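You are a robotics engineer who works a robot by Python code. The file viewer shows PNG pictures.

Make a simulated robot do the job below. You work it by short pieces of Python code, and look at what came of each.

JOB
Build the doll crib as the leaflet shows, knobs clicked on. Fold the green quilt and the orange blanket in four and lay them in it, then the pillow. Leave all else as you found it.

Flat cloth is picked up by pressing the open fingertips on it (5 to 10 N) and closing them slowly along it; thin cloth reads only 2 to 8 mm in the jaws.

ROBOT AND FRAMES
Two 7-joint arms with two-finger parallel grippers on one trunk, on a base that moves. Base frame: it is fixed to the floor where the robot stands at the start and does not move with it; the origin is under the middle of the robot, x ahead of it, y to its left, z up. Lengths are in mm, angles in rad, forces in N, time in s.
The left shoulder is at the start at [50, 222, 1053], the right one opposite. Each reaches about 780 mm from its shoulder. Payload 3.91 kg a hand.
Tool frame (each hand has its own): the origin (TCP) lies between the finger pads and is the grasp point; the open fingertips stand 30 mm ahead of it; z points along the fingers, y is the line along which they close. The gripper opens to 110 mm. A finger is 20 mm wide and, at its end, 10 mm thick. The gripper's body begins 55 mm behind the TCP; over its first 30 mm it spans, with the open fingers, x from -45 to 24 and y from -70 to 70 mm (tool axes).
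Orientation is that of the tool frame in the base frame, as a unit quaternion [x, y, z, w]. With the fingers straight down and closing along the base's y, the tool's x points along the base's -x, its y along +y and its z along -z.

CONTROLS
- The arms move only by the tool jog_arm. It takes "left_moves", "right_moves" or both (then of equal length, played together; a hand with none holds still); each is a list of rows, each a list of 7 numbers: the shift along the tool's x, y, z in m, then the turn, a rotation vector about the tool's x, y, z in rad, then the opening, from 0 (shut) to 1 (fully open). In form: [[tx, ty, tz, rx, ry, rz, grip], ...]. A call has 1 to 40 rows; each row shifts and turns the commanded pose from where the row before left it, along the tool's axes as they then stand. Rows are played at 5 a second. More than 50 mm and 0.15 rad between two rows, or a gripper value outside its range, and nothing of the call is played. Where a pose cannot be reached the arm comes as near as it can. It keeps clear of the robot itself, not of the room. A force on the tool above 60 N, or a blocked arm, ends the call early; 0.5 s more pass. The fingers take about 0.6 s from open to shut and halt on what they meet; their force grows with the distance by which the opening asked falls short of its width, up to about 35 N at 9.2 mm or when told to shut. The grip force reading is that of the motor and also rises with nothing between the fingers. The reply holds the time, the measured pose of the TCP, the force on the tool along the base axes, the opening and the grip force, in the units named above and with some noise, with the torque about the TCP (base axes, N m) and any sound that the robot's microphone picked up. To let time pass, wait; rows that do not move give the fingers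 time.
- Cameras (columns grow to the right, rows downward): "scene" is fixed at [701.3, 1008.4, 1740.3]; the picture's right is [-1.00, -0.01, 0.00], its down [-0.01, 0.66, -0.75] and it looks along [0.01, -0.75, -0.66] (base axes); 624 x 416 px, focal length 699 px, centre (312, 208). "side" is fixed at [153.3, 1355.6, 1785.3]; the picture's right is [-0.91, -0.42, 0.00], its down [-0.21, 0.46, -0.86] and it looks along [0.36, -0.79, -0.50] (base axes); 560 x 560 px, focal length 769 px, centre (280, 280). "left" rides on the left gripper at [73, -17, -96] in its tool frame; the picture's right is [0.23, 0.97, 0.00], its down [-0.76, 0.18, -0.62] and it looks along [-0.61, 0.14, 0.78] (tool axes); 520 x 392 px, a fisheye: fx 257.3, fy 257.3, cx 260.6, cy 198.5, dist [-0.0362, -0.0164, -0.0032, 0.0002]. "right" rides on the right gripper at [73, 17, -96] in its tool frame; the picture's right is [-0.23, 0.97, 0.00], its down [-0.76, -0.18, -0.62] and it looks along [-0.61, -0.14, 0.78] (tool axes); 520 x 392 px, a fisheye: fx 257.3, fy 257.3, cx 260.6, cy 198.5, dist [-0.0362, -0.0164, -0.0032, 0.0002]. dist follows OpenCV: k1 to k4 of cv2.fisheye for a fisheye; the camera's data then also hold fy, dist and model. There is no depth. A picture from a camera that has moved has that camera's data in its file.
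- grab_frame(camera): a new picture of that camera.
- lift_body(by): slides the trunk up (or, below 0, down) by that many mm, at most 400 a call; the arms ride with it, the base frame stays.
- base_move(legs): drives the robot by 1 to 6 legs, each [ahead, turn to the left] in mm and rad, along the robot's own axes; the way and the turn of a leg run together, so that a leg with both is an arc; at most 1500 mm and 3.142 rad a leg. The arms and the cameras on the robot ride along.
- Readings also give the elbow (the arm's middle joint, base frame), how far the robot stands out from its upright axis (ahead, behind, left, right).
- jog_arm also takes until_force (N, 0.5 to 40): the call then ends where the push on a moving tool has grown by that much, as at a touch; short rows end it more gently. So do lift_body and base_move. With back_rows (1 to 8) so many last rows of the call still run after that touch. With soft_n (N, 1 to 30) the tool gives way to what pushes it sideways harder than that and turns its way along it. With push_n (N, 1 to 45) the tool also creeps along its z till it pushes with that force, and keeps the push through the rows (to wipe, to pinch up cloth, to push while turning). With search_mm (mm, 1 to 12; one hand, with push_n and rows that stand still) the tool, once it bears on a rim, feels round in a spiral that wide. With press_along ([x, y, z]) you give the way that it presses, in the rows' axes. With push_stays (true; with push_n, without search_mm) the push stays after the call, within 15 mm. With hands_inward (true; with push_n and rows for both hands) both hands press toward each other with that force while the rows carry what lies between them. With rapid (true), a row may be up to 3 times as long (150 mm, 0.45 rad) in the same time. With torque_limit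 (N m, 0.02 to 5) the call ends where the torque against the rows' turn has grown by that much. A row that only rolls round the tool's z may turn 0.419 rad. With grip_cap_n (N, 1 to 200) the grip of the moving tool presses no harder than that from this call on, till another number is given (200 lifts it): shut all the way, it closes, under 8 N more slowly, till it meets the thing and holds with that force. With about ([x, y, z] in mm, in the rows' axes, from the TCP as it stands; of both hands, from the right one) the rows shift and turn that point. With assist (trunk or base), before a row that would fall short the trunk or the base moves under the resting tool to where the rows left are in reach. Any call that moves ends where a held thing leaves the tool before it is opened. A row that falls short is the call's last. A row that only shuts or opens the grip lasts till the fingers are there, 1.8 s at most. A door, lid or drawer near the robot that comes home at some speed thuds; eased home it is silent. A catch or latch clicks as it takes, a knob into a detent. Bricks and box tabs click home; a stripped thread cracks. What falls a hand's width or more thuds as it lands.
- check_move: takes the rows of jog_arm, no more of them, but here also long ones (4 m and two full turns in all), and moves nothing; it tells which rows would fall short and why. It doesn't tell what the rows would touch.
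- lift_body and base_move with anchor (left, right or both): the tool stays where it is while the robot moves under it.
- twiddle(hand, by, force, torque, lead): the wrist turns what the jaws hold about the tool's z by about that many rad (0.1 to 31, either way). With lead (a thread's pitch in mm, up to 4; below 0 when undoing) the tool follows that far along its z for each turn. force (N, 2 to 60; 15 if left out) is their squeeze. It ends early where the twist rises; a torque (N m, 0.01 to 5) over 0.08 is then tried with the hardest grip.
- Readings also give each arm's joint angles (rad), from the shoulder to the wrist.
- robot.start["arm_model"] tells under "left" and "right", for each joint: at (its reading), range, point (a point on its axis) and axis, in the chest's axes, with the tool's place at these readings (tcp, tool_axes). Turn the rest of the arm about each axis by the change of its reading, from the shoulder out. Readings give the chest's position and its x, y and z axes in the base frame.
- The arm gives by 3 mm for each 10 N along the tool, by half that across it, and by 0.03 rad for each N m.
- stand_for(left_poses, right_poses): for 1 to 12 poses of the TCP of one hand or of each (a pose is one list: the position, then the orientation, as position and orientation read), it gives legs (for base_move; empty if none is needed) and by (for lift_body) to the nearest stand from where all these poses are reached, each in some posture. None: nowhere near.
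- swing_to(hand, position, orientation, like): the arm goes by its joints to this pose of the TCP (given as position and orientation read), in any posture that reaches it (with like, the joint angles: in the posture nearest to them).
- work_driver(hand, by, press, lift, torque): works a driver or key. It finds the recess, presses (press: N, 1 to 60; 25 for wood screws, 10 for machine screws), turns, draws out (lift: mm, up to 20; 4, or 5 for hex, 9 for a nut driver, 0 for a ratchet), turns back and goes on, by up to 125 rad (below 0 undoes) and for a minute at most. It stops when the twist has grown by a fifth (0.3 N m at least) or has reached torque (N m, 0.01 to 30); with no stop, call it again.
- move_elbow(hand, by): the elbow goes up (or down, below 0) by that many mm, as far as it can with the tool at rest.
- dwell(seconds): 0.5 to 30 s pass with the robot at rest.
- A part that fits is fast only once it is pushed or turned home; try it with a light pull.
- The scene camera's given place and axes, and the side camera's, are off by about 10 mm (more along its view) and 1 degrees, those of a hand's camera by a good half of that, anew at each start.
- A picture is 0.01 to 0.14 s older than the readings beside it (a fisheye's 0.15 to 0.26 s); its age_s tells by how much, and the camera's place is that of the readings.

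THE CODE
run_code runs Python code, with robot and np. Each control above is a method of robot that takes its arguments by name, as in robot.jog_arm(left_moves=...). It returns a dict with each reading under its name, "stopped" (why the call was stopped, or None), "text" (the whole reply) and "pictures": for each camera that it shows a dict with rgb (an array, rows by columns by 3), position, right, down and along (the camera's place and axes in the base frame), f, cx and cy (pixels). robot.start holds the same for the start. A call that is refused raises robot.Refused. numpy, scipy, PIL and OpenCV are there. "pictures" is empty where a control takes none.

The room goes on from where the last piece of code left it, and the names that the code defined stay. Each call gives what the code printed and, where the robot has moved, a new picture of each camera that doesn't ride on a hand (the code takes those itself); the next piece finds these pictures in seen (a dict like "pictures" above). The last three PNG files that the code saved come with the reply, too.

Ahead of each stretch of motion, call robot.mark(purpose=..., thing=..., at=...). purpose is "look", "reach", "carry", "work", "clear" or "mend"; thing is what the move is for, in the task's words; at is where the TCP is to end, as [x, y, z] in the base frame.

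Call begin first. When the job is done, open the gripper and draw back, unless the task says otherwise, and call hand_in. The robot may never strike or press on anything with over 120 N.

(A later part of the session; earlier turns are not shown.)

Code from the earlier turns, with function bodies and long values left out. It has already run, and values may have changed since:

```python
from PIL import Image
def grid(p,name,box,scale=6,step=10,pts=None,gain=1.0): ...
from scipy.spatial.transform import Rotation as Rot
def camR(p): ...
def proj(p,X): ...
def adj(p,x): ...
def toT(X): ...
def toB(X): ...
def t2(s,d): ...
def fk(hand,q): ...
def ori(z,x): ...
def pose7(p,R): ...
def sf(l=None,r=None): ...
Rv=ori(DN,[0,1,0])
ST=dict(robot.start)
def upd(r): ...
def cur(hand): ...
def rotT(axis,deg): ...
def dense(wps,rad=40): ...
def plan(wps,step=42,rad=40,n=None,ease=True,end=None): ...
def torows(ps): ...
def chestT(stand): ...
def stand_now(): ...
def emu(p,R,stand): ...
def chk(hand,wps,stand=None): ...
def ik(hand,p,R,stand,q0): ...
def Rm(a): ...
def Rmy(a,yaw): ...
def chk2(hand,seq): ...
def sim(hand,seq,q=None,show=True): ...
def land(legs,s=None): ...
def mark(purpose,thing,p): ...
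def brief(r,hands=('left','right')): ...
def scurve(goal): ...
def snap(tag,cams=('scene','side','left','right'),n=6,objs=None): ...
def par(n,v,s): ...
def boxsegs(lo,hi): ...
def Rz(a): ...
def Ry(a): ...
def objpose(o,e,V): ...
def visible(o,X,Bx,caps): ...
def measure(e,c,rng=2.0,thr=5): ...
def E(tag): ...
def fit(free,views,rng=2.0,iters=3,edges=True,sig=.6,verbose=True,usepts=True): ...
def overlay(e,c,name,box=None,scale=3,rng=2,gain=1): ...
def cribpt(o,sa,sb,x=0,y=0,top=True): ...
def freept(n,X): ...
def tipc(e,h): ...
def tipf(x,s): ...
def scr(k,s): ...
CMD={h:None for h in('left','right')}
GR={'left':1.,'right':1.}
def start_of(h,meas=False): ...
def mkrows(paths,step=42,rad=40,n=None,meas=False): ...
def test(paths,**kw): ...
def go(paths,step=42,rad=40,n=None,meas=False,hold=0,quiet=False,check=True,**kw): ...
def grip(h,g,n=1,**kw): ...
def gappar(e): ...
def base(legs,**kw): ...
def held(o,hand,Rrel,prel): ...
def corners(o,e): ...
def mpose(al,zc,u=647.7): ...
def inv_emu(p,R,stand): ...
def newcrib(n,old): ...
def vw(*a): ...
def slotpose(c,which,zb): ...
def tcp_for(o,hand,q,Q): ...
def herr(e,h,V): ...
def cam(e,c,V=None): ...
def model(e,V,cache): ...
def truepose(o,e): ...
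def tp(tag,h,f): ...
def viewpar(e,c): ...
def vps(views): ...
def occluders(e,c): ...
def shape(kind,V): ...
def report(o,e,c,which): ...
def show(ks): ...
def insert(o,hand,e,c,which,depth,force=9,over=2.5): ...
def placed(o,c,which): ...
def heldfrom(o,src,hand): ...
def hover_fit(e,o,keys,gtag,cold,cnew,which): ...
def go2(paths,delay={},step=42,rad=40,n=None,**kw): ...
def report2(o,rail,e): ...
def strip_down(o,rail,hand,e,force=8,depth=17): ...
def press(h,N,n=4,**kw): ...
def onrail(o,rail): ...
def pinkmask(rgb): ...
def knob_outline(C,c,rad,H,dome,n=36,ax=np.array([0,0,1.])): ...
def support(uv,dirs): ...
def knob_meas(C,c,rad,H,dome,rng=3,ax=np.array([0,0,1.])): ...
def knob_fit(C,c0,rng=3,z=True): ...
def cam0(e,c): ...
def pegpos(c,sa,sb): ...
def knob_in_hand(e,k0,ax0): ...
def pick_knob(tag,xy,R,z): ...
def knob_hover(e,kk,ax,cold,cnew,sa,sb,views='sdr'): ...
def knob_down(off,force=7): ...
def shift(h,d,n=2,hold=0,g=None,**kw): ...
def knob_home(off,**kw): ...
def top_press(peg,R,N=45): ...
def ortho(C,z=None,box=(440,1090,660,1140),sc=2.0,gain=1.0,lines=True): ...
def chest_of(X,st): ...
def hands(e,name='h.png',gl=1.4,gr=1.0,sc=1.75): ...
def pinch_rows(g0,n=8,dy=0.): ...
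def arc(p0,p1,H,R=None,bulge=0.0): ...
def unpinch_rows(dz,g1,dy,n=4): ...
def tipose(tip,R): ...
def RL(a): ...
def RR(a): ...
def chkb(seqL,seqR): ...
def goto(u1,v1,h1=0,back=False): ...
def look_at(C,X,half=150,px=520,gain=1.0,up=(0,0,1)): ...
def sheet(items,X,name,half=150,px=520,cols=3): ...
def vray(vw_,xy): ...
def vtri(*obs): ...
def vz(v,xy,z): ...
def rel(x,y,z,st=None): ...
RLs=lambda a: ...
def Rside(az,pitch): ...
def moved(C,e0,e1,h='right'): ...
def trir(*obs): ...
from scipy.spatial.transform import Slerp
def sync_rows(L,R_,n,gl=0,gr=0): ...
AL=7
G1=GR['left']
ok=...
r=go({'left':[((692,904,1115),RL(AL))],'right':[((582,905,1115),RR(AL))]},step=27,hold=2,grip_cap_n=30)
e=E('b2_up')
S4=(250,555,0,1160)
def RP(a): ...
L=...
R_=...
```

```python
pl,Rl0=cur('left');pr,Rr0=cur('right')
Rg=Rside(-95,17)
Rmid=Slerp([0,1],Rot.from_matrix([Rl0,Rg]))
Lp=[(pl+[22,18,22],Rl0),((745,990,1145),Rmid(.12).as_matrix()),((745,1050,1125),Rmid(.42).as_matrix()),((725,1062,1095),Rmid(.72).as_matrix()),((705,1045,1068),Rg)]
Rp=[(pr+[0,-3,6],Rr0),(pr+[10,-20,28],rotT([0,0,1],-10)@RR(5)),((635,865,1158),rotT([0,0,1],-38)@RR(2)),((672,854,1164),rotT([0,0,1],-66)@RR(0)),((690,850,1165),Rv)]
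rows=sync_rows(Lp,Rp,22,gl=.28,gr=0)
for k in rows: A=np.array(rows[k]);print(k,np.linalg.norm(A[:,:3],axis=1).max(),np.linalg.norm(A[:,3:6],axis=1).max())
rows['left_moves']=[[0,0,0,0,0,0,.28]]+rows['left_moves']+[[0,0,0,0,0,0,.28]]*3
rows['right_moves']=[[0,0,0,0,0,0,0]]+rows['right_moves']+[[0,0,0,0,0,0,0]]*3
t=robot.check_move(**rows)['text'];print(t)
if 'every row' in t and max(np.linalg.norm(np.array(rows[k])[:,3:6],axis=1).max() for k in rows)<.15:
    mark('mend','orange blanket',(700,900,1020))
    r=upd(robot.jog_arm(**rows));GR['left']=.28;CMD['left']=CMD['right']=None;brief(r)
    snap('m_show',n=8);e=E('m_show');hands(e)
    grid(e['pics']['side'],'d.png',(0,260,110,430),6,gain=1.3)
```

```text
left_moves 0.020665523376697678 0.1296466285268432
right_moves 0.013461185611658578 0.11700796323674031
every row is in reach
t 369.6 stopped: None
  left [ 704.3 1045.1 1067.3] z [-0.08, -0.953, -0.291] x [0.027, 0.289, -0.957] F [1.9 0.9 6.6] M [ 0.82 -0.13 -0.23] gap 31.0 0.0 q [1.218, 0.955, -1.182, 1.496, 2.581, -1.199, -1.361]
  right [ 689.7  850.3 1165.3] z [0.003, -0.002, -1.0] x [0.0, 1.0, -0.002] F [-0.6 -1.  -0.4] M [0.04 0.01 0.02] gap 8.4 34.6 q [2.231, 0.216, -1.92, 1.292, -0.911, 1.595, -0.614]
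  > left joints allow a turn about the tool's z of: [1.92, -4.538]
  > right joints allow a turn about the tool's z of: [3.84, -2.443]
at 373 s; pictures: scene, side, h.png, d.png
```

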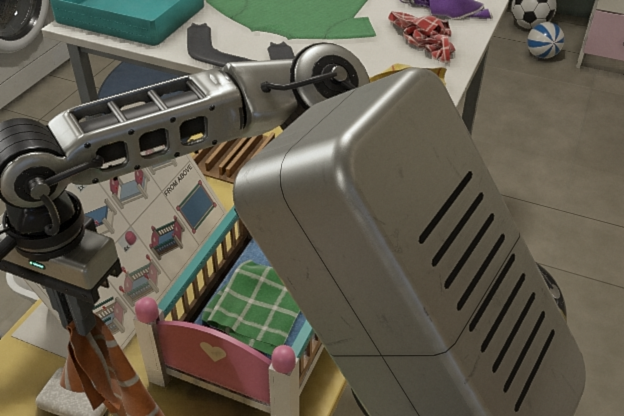

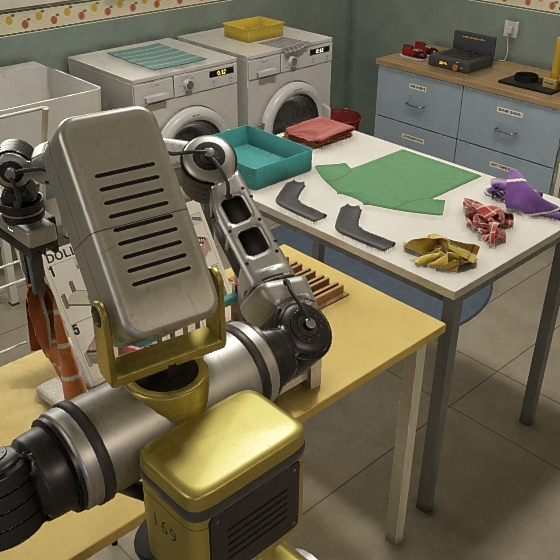

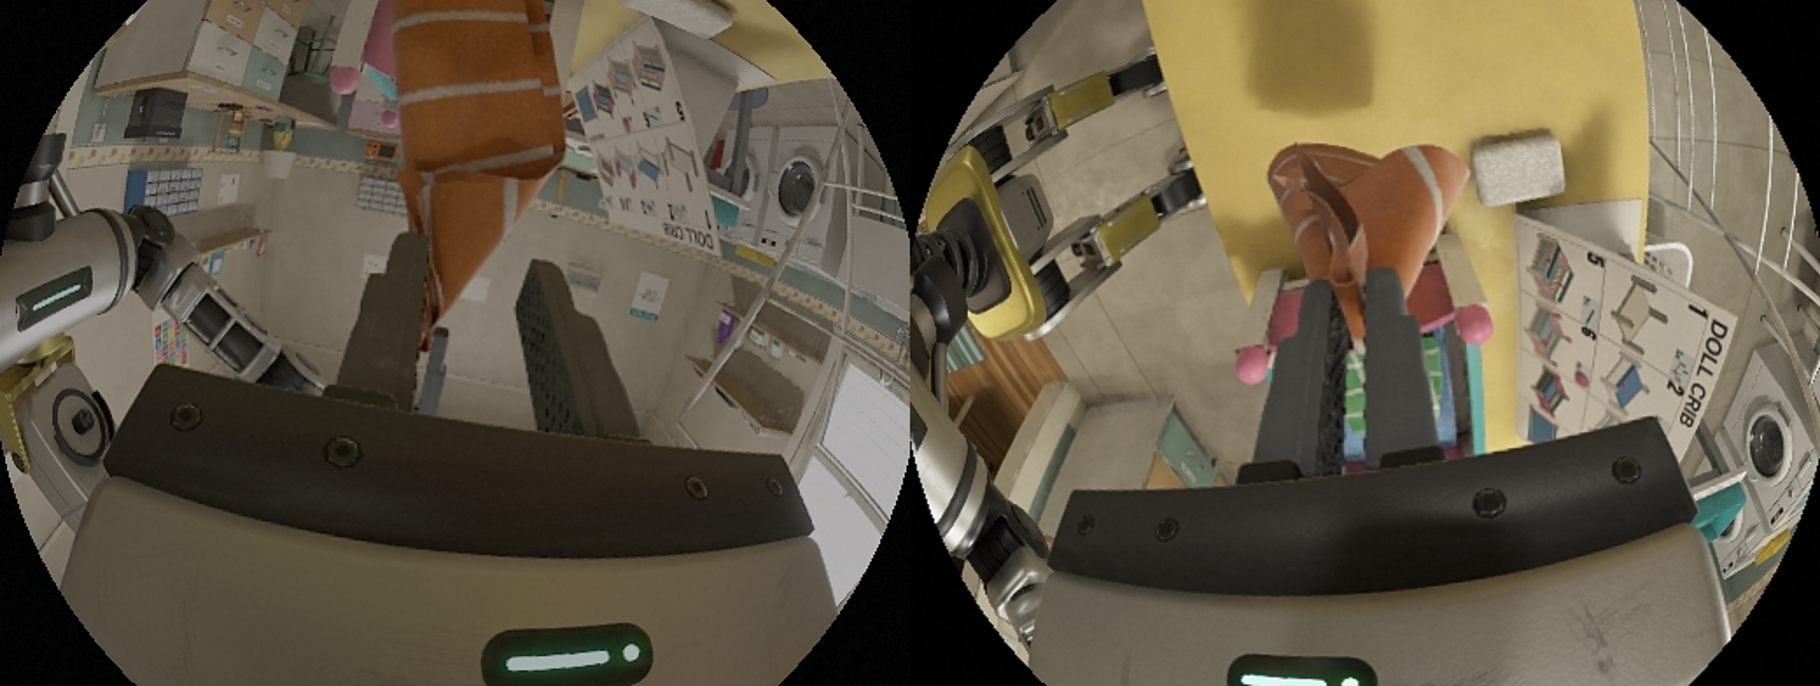

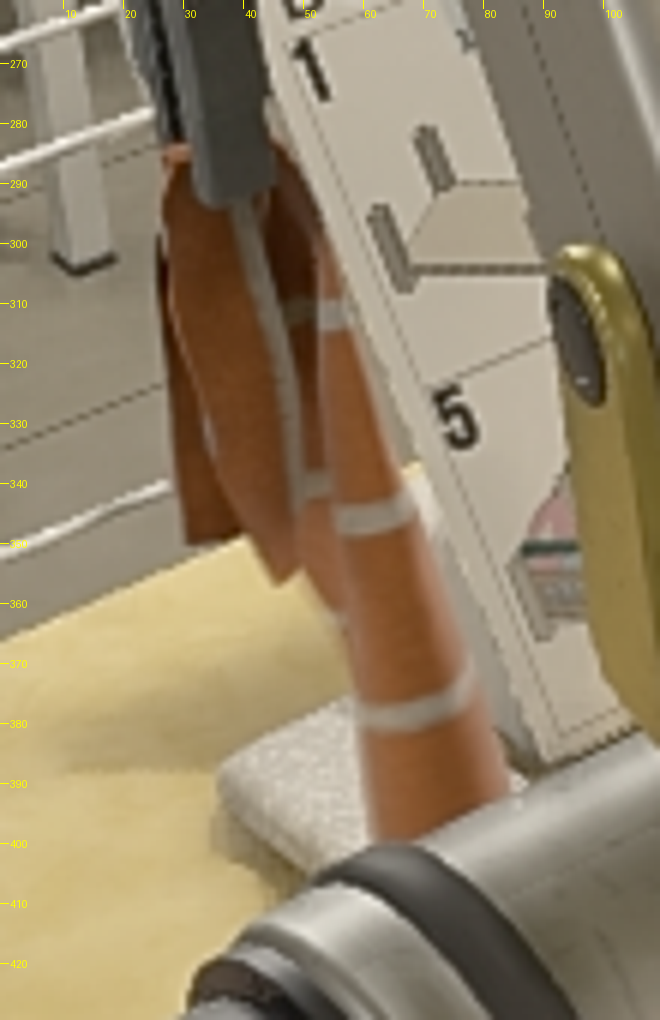

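```python
up,vw1=look_at(cam(e,'left'),(690,865,1010),150,1000,1.7);Image.fromarray(up).save('c.png')
grid(e['pics']['right'],'b.png',(195,70,330,200),7,gain=1.2)
a=np.clip(255*(e['pics']['left']['rgb']/255.)**(1/1.7),0,255).astype(np.uint8)
grid(a,'a.png',(210,60,340,210),7)
```

```text
at 373 s; pictures: c.png, b.png, a.png
```

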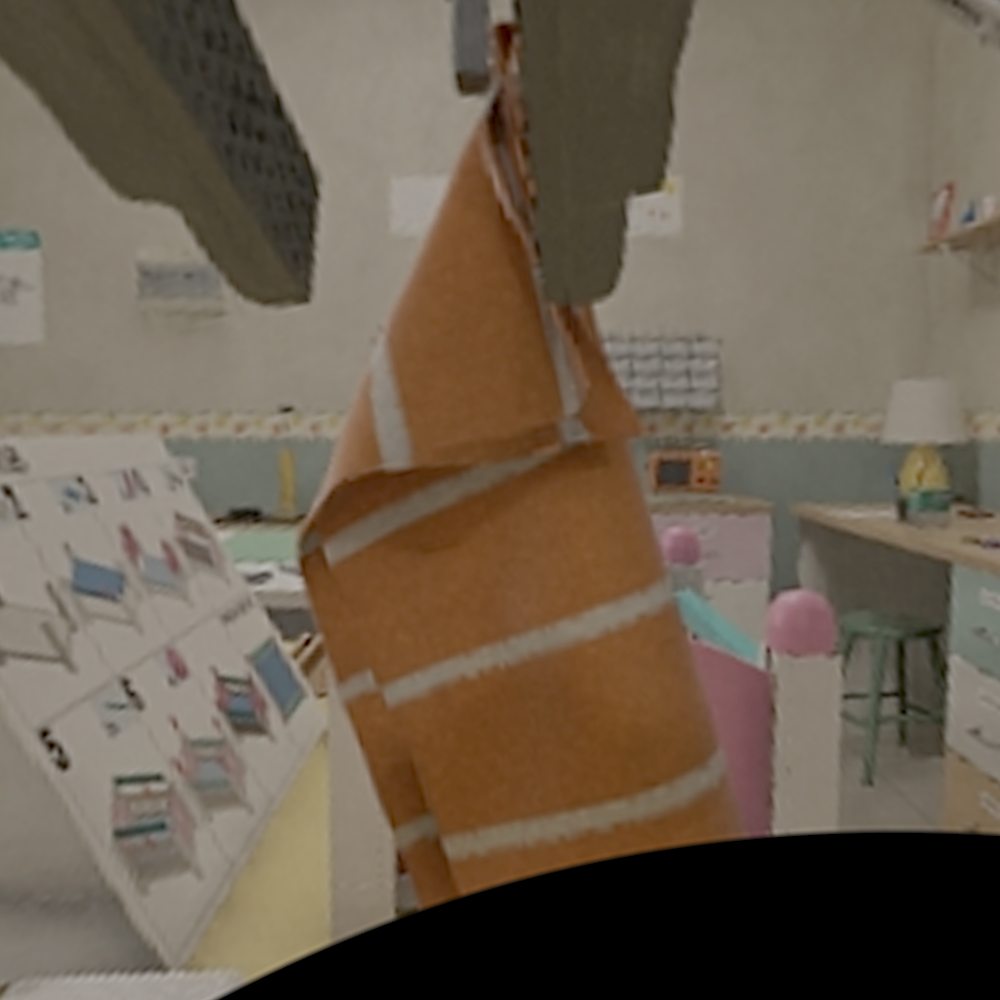

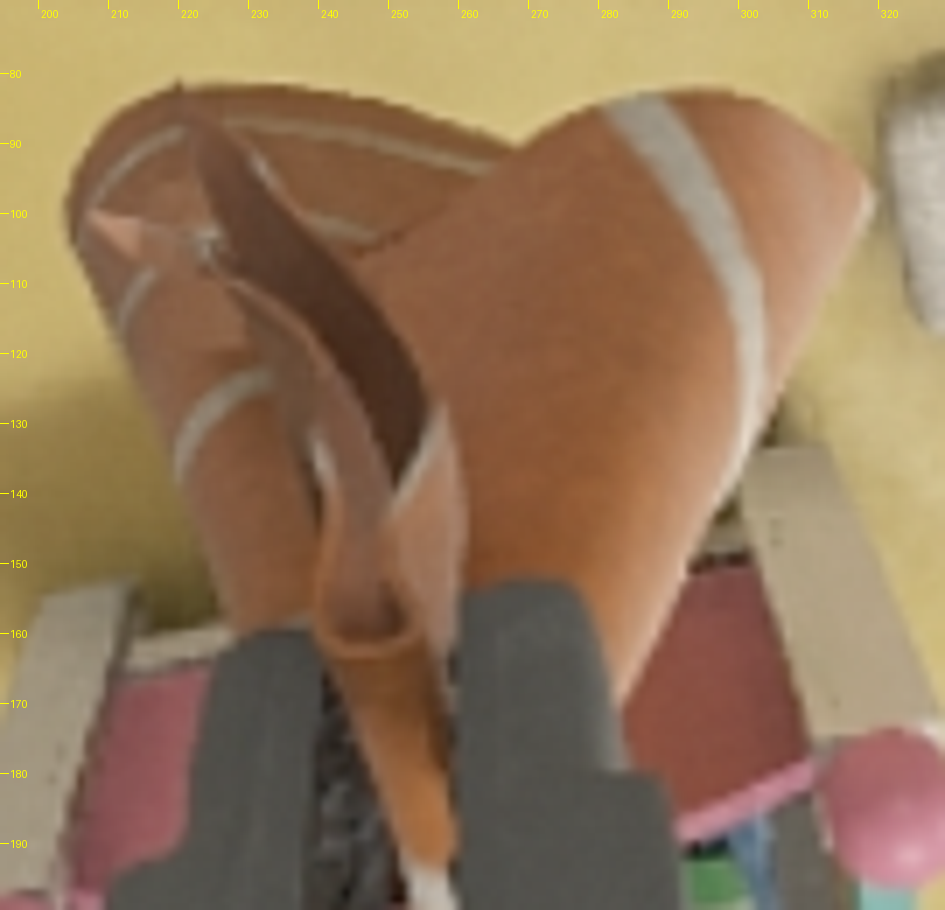

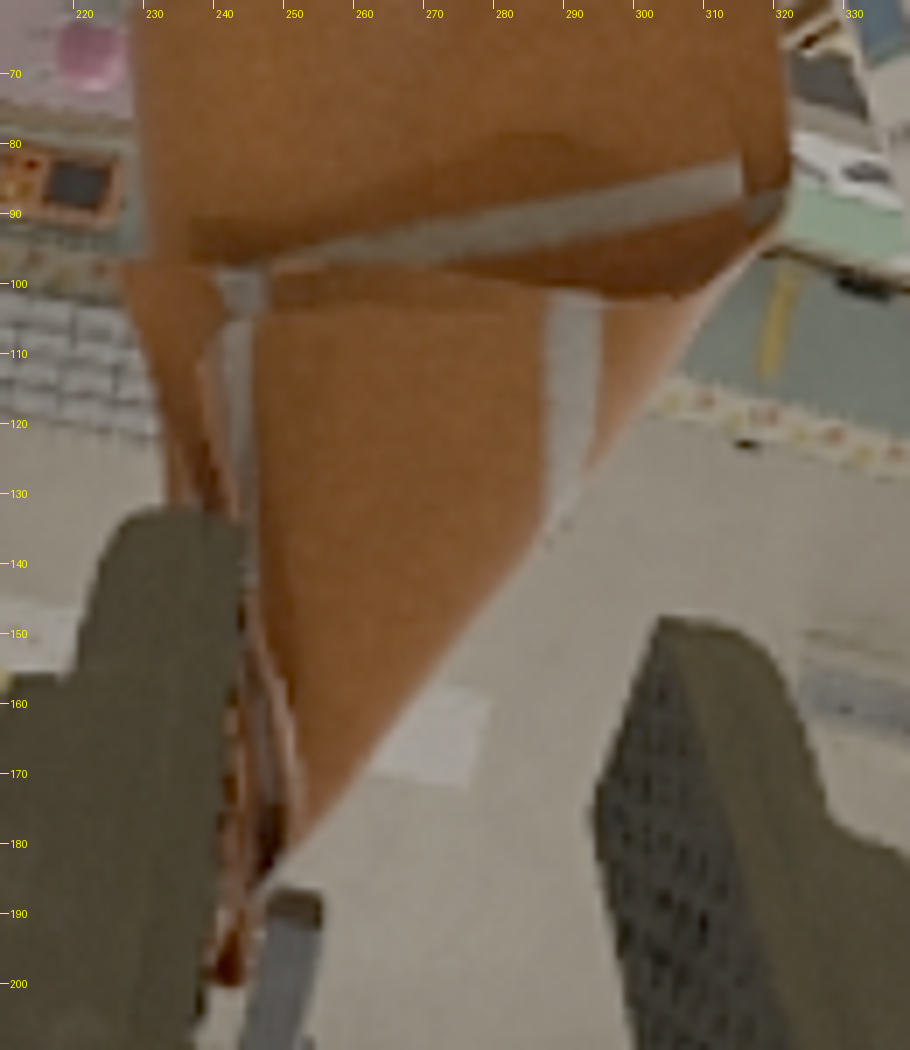

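```python
Cl,Cr,Cs=cam(e,'left'),cam(e,'right'),cam(e,'side')
print('A',trir((Cr,(220,81)),(Cs,(30.8,350)),(Cl,(239.5,104.5))))
print('B',trir((Cr,(207,100)),(Cs,(46,357)),(Cl,(226.5,97))))
print('A stripe',trir((Cr,(224,104)),(Cl,(243.5,105))),'B stripe',trir((Cs,(49.5,353)),(Cl,(244,98))))
print('A stripe2',trir((Cr,(284,83)),(Cl,(291,101))))
grid(e['pics']['scene'],'c.png',(40,300,170,416),7,gain=1.4)
```

```text
A (array([ 667.2,  887.8, 1038.6]), [0.8, 3.8, 3.5])
B (array([ 648.5,  872.3, 1030.5]), [0.6, 0.7, 0.7])
A stripe (array([ 665.9,  865.1, 1035.8]), [2.5, 2.5]) B stripe (array([ 665.5,  858.6, 1025.6]), [1.9, 1.9])
A stripe2 (array([ 719.9,  868.7, 1019.3]), [0.8, 0.8])
at 373 s; pictures: c.png
```

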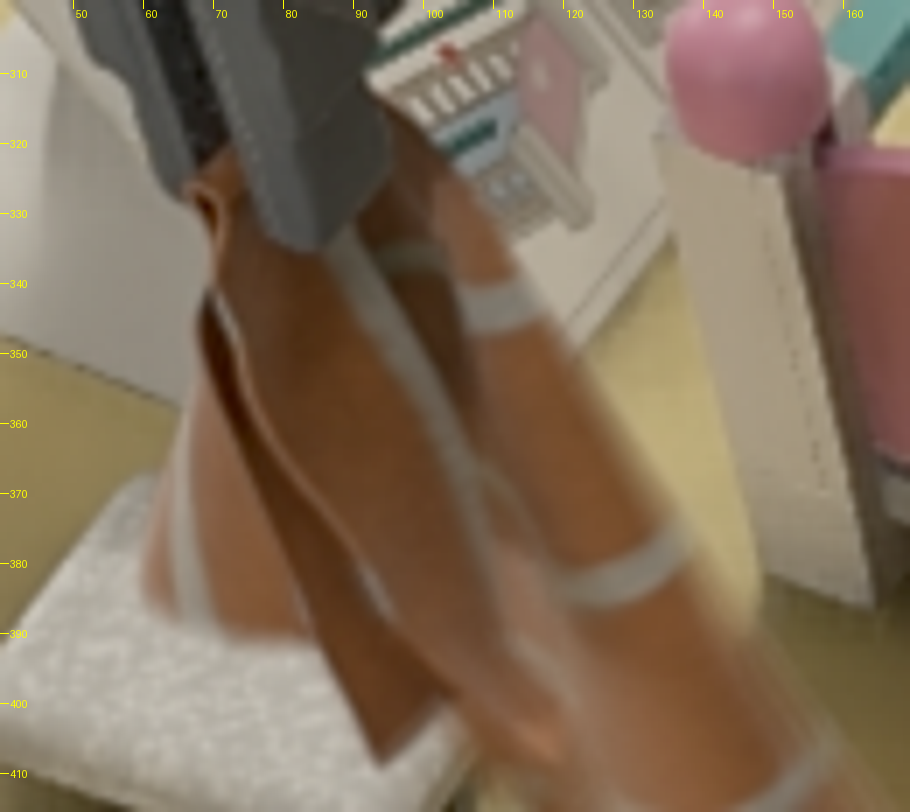

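```python
Cc=cam(e,'scene')
A,res=trir((Cr,(220,81)),(Cs,(30.8,350)),(Cc,(94,409)));print(A,res,proj(Cl,A[None]))
Rg=Rside(-92,13);d=Rg[:,2]
tipg=A+19*d-12*Rg[:,0]+2*Rg[:,1];Pg=tipg-30*d;print(Pg)
mark('mend','orange blanket',Pg)
r=go({'left':[(Pg-75*d+[6,0,0],Rg,.2),(Pg-38*d,Rg,.18)]},step=28,rad=15,meas=True,hold=2)
snap('m_near',n=8);e1=E('m_near')
a=np.clip(255*(e1['pics']['left']['rgb']/255.)**(1/1.7),0,255).astype(np.uint8)
grid(a,'a.png',(200,70,340,210),7)
grid(e1['pics']['scene'],'c.png',(40,320,150,416),8,gain=1.4)
grid(e1['pics']['right'],'b.png',(180,40,300,170),7,gain=1.2)
```

```text
[ 666.8  888.4 1043. ] [0.6, 0.4, 0.7] [[238.86 111.63]]
[ 669.08  896.34 1057.17]
t 374.4 stopped: None
  left [ 669.9  933.  1065.8] z [-0.031, -0.974, -0.225] x [0.007, 0.224, -0.974] F [0.  1.5 6.6] M [0.77 0.11 0.04] gap 19.9 0.0 q [1.131, 0.838, -1.161, 1.773, 2.424, -0.813, -1.162]
  > left joints allow a turn about the tool's z of: [2.094, -4.363]
at 374 s; pictures: scene, side, a.png, c.png, b.png
```

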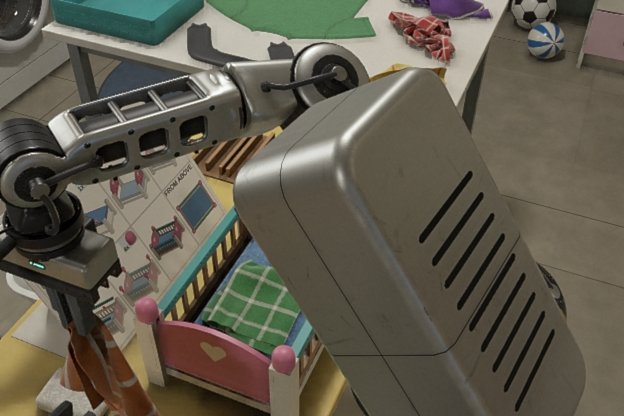

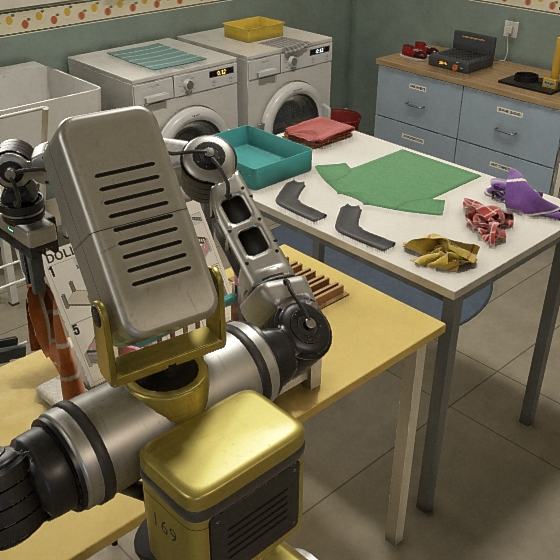

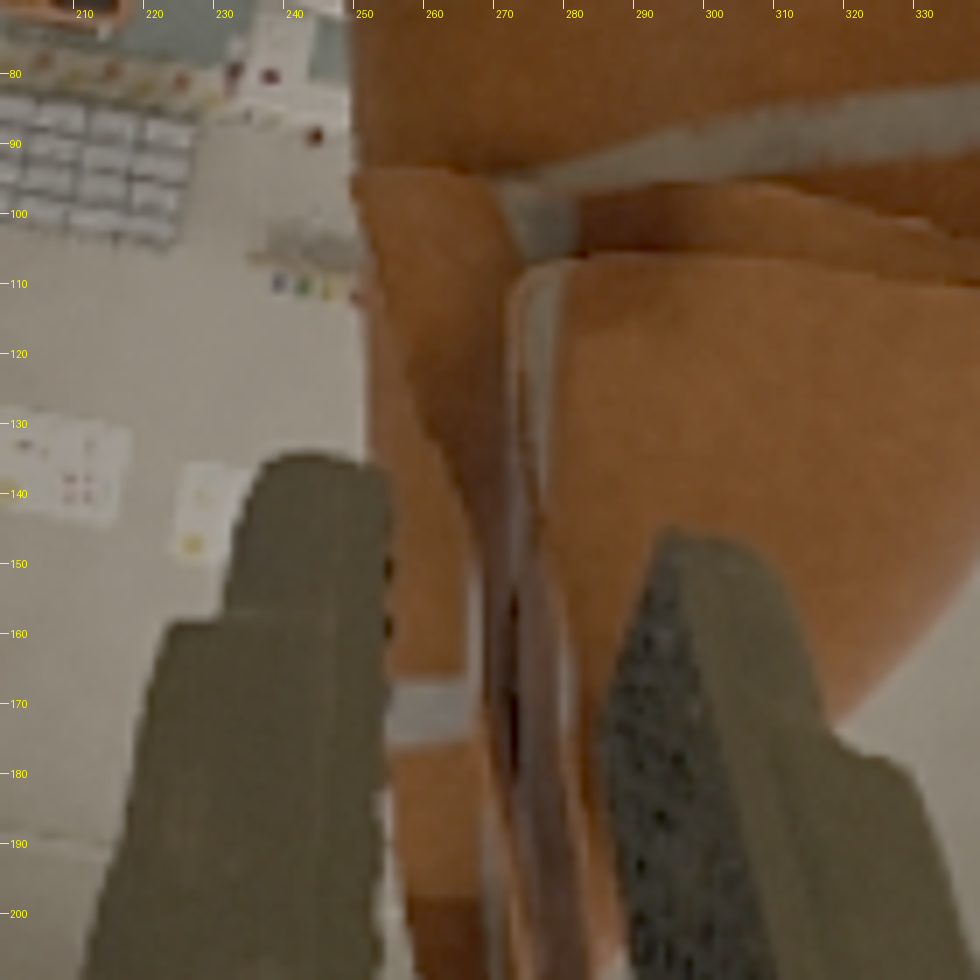

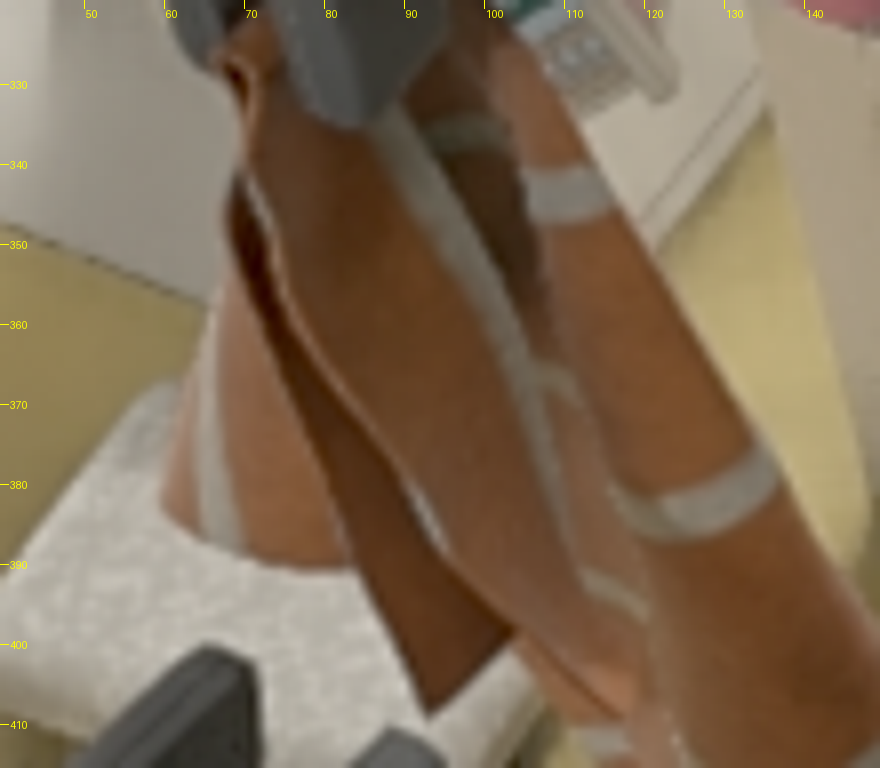

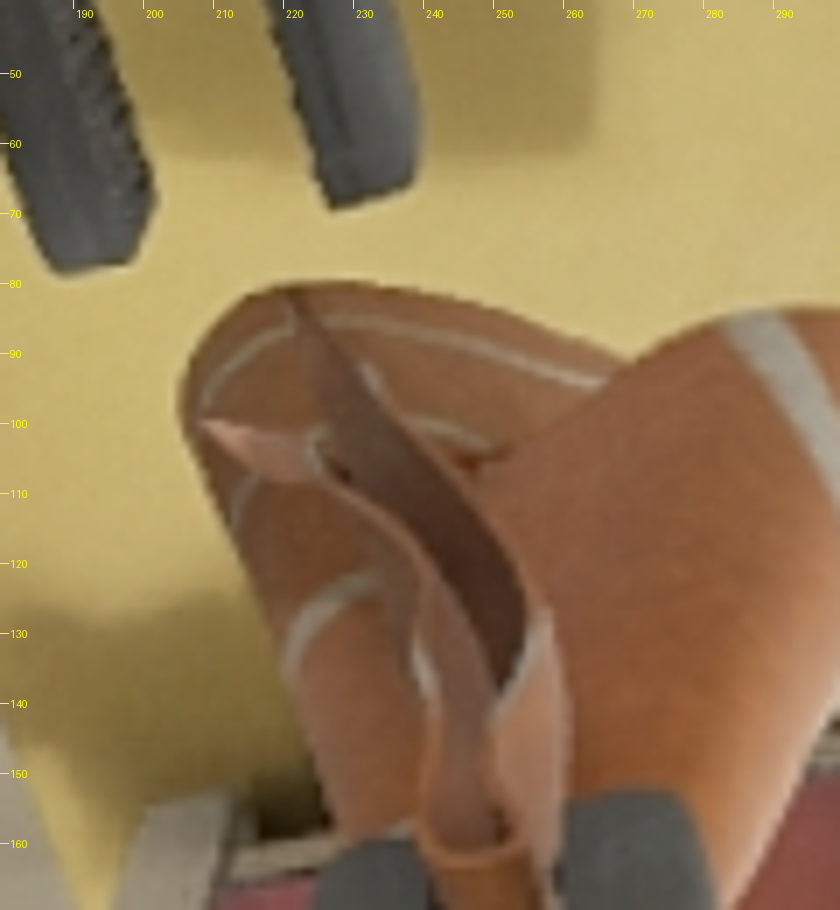

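```python
Cl,Cr,Cc=cam(e1,'left'),cam(e1,'right'),cam(e1,'scene');p,R=e1['left']
def match(Ca,uvs,Cb,poly):
    poly=np.array(poly,float);t=np.linspace(0,len(poly)-1,60);Pp=np.c_[np.interp(t,range(len(poly)),poly[:,0]),np.interp(t,range(len(poly)),poly[:,1])]
    for uv in uvs:
        best=min((trir((Ca,uv),(Cb,q)) for q in Pp),key=lambda x:x[1][0]);print(uv,best,(R.T@(best[0]-p)).round(1))
print('B rim');match(Cc,[(104,398),(94,388),(88,376)],Cl,[(249.5,95),(255,112),(261,131),(266,148),(267,170),(269,195)])
print('A rim');match(Cc,[(93,409),(87,397),(81,382)],Cl,[(272.5,112),(273,122),(275,140),(279,156),(280,175)])
A,res=trir((Cr,(220.5,80.5)),(Cc,(93,409)));print(A,res,R.T@(A-p))
```

```text
B rim
(104, 398) (array([ 660.3,  875.3, 1050. ]), [0.1, 0.1]) [ 2.4 -7.7 60.1]
(94, 388) (array([ 668.3,  877.2, 1067.4]), [0.1, 0.1]) [-14.1   0.2  54.1]
(88, 376) (array([ 673.3,  875.2, 1084.4]), [0.1, 0.1]) [-31.1   5.3  52. ]
A rim
(93, 409) (array([ 666.7,  888.9, 1043.9]), [0.0, 0.0]) [11.4 -1.7 48. ]
(87, 397) (array([ 673.1,  885.7, 1059. ]), [0.0, 0.0]) [-4.   4.8 47.5]
(81, 382) (array([ 679.9,  881. , 1077.1]), [0.1, 0.1]) [-22.6  11.7  47.8]
[ 667.5  888.7 1042.5] [0.4, 0.4] [12.74 -0.93 48.47]
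at 374 s; pictures: none, as the robot has not moved
```

```python
Rn=R@Rot.from_rotvec([0,0,-.34]).as_matrix()
r=go({'left':[(p+R@[3,4.5,9],Rn,.125),(p+R@[3,4.5,33],Rn,.125)]},step=30,rad=4,meas=True,hold=1,n=8)
snap('m_in',n=6);e2=E('m_in')
a=np.clip(255*(e2['pics']['left']['rgb']/255.)**(1/1.7),0,255).astype(np.uint8)
grid(a,'a.png',(200,70,340,210),7)
grid(e2['pics']['scene'],'c.png',(40,320,150,416),8,gain=1.4)
grid(e2['pics']['right'],'b.png',(180,40,300,170),7,gain=1.2)
```

```text
t 376.3 stopped: None
  left [ 673.7  901.6 1055.8] z [-0.035, -0.973, -0.227] x [-0.327, 0.226, -0.918] F [0.6 2.3 5.4] M [0.62 0.01 0.01] gap 13.9 0.1 q [1.197, 0.764, -1.276, 1.742, 2.445, -0.731, -0.848]
  > left joints allow a turn about the tool's z of: [2.443, -4.014]
at 377 s; pictures: scene, side, a.png, c.png, b.png
```

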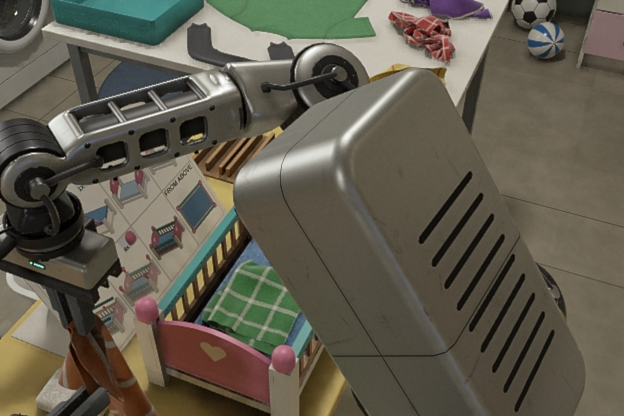

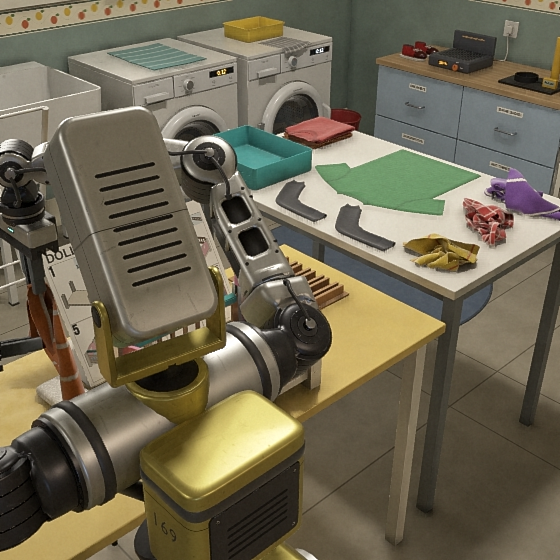

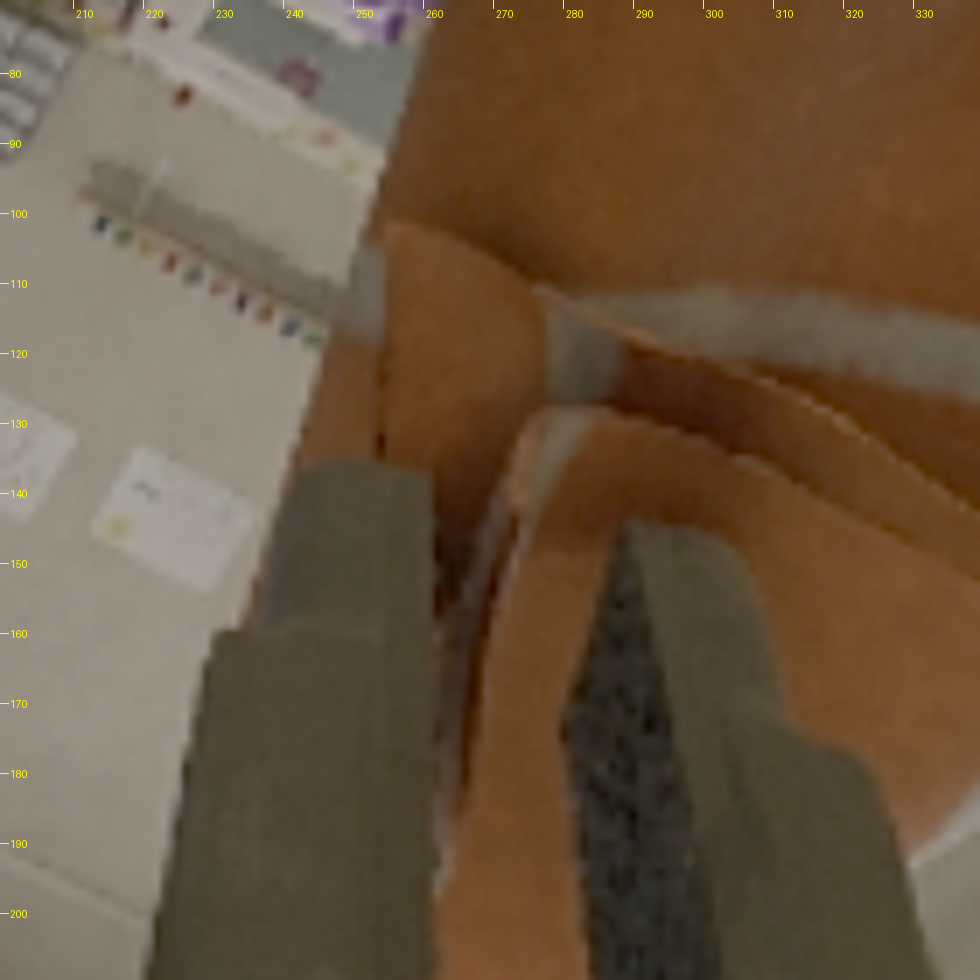

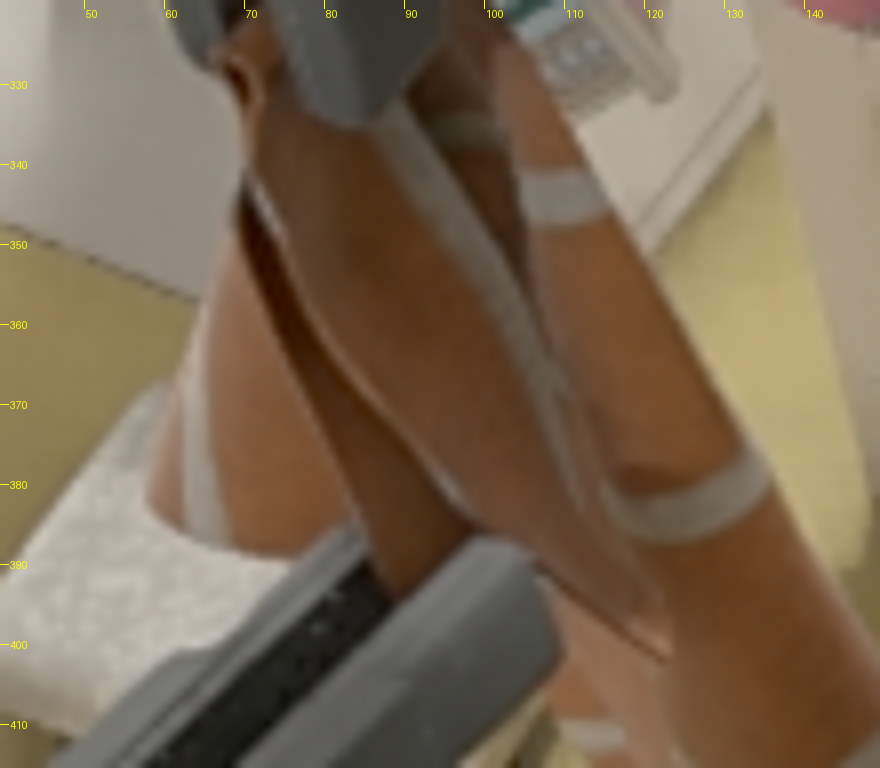

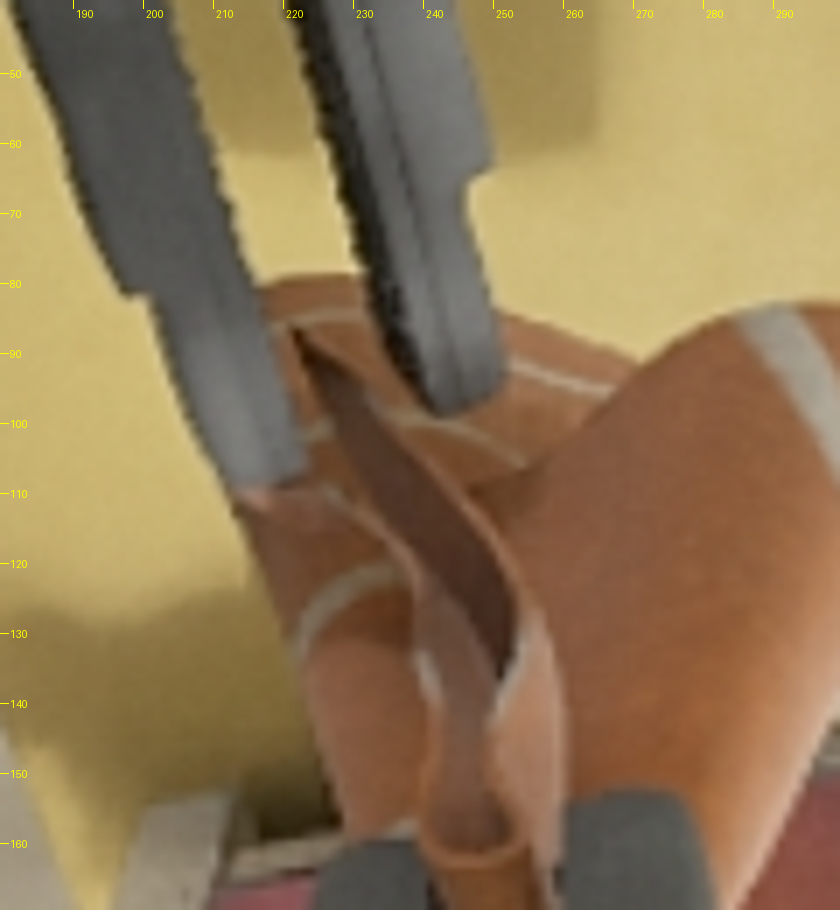

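```python
rows=[[0,0,.005,0,0,0,.125],[0,0,0,0,0,0,0],[0,0,0,0,0,0,0]]
r=upd(robot.jog_arm(left_moves=rows,grip_cap_n=200));GR['left']=0;CMD['left']=None;brief(r,['left'])
snap('m_grip2',n=6);e2=E('m_grip2')
a=np.clip(255*(e2['pics']['left']['rgb']/255.)**(1/1.7),0,255).astype(np.uint8)
grid(a,'a.png',(200,70,340,210),7)
grid(e2['pics']['scene'],'c.png',(40,320,150,416),8,gain=1.4)
grid(e2['pics']['right'],'b.png',(180,40,300,170),7,gain=1.2)
```

```text
t 377.3 stopped: None
  left [ 673.7  897.1 1054.9] z [-0.033, -0.973, -0.228] x [-0.325, 0.226, -0.918] F [-0.   2.7  5.4] M [ 0.63  0.05 -0.08] gap 1.7 35.0 q [1.197, 0.752, -1.279, 1.74, 2.436, -0.721, -0.841]
  > left joints allow a turn about the tool's z of: [2.443, -4.014]
at 378 s; pictures: scene, side, a.png, c.png, b.png
```

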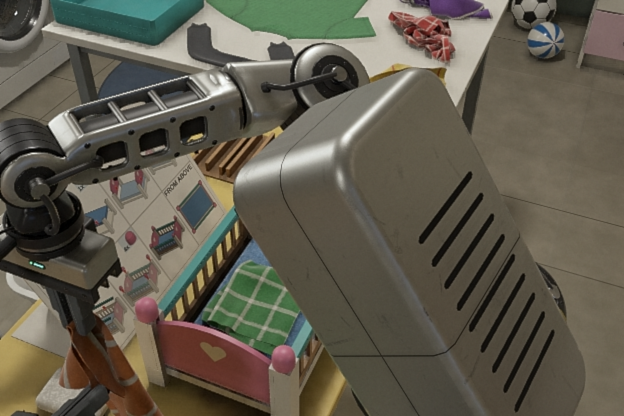

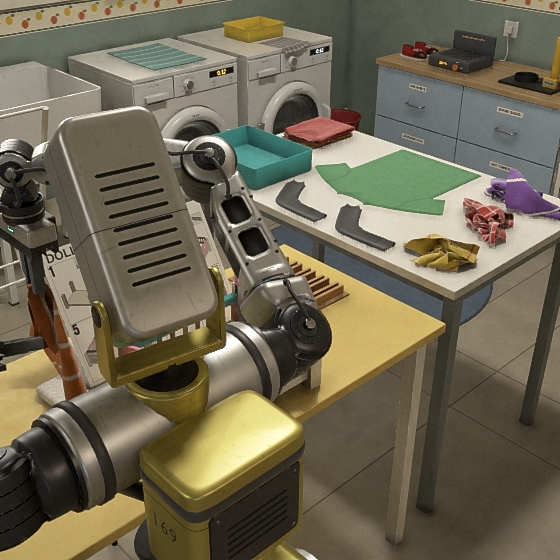

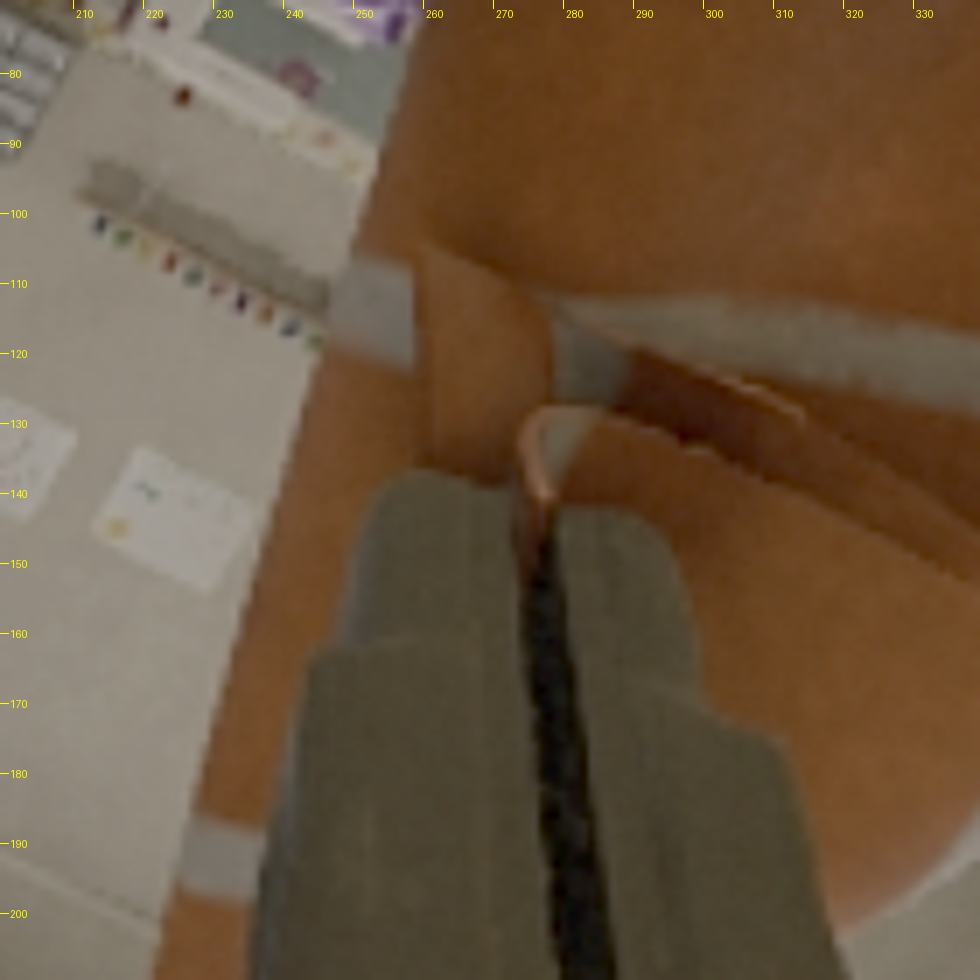

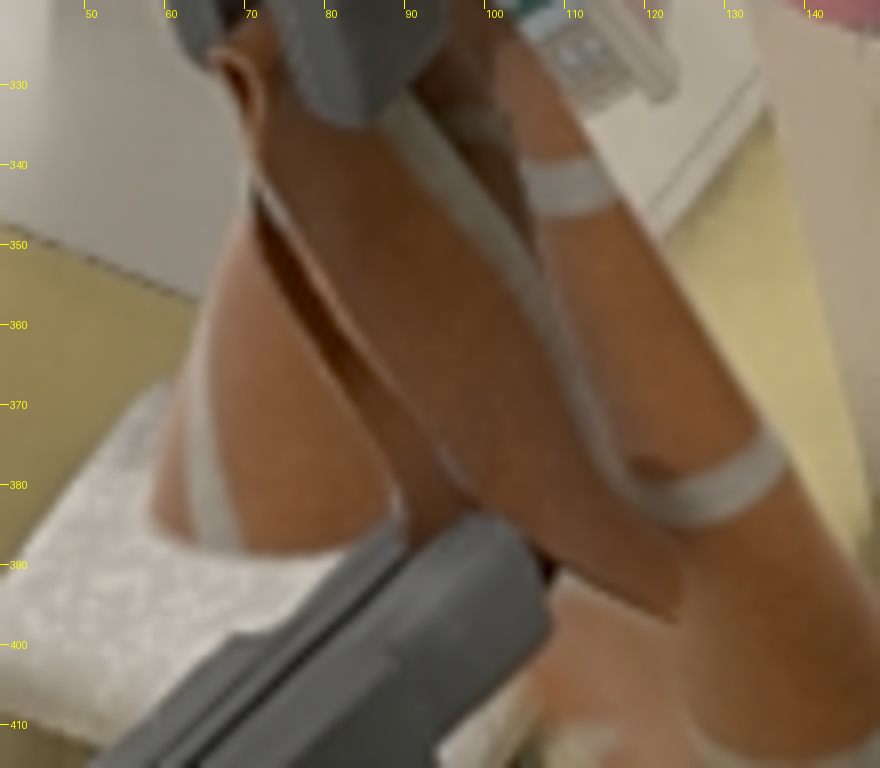

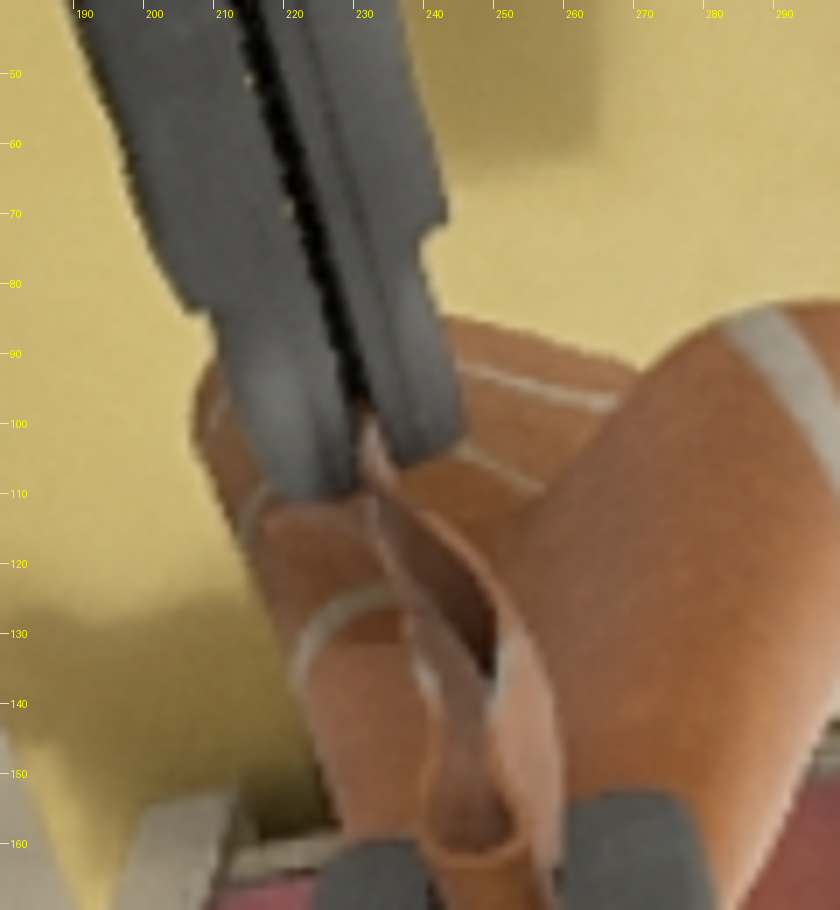

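```python
R1=Rside(-90,26)
mark('mend','orange blanket',(685,965,1125))
r=go({'left':[tipose((676,905,1068),Rside(-91,18)),tipose((684,932,1112),R1)]},step=20,rad=15,meas=True,hold=1)
snap('m_lvl',n=6);e2=E('m_lvl');hands(e2)
def RsideR(az,pitch):
    "right hand, fingers along azimuth az, pitch below level, camera on top"
    a,p=np.radians([az,pitch]);z=np.array([np.cos(a)*np.cos(p),np.sin(a)*np.cos(p),-np.sin(p)]);return ori(z,[0,0,1])
print(chkb([((690,990,1240),Rv)]*3,[((660,800,1150),RsideR(85,65)),((660,815,1035),RsideR(80,28)),((690,920,985),RsideR(85,15))]))
```

```text
t 380.6 stopped: None
  left [ 684.2  958.2 1124.6] z [-0.002, -0.9, -0.436] x [0.002, 0.436, -0.9] F [0.8 1.  4.1] M [ 0.34 -0.22 -0.19] gap 1.7 34.6 q [1.44, 0.862, -1.239, 1.735, 2.311, -0.979, -0.871]
  > left joints allow a turn about the tool's z of: [2.269, -4.189]
every row is in reach
at 383 s; pictures: scene, side, h.png
```

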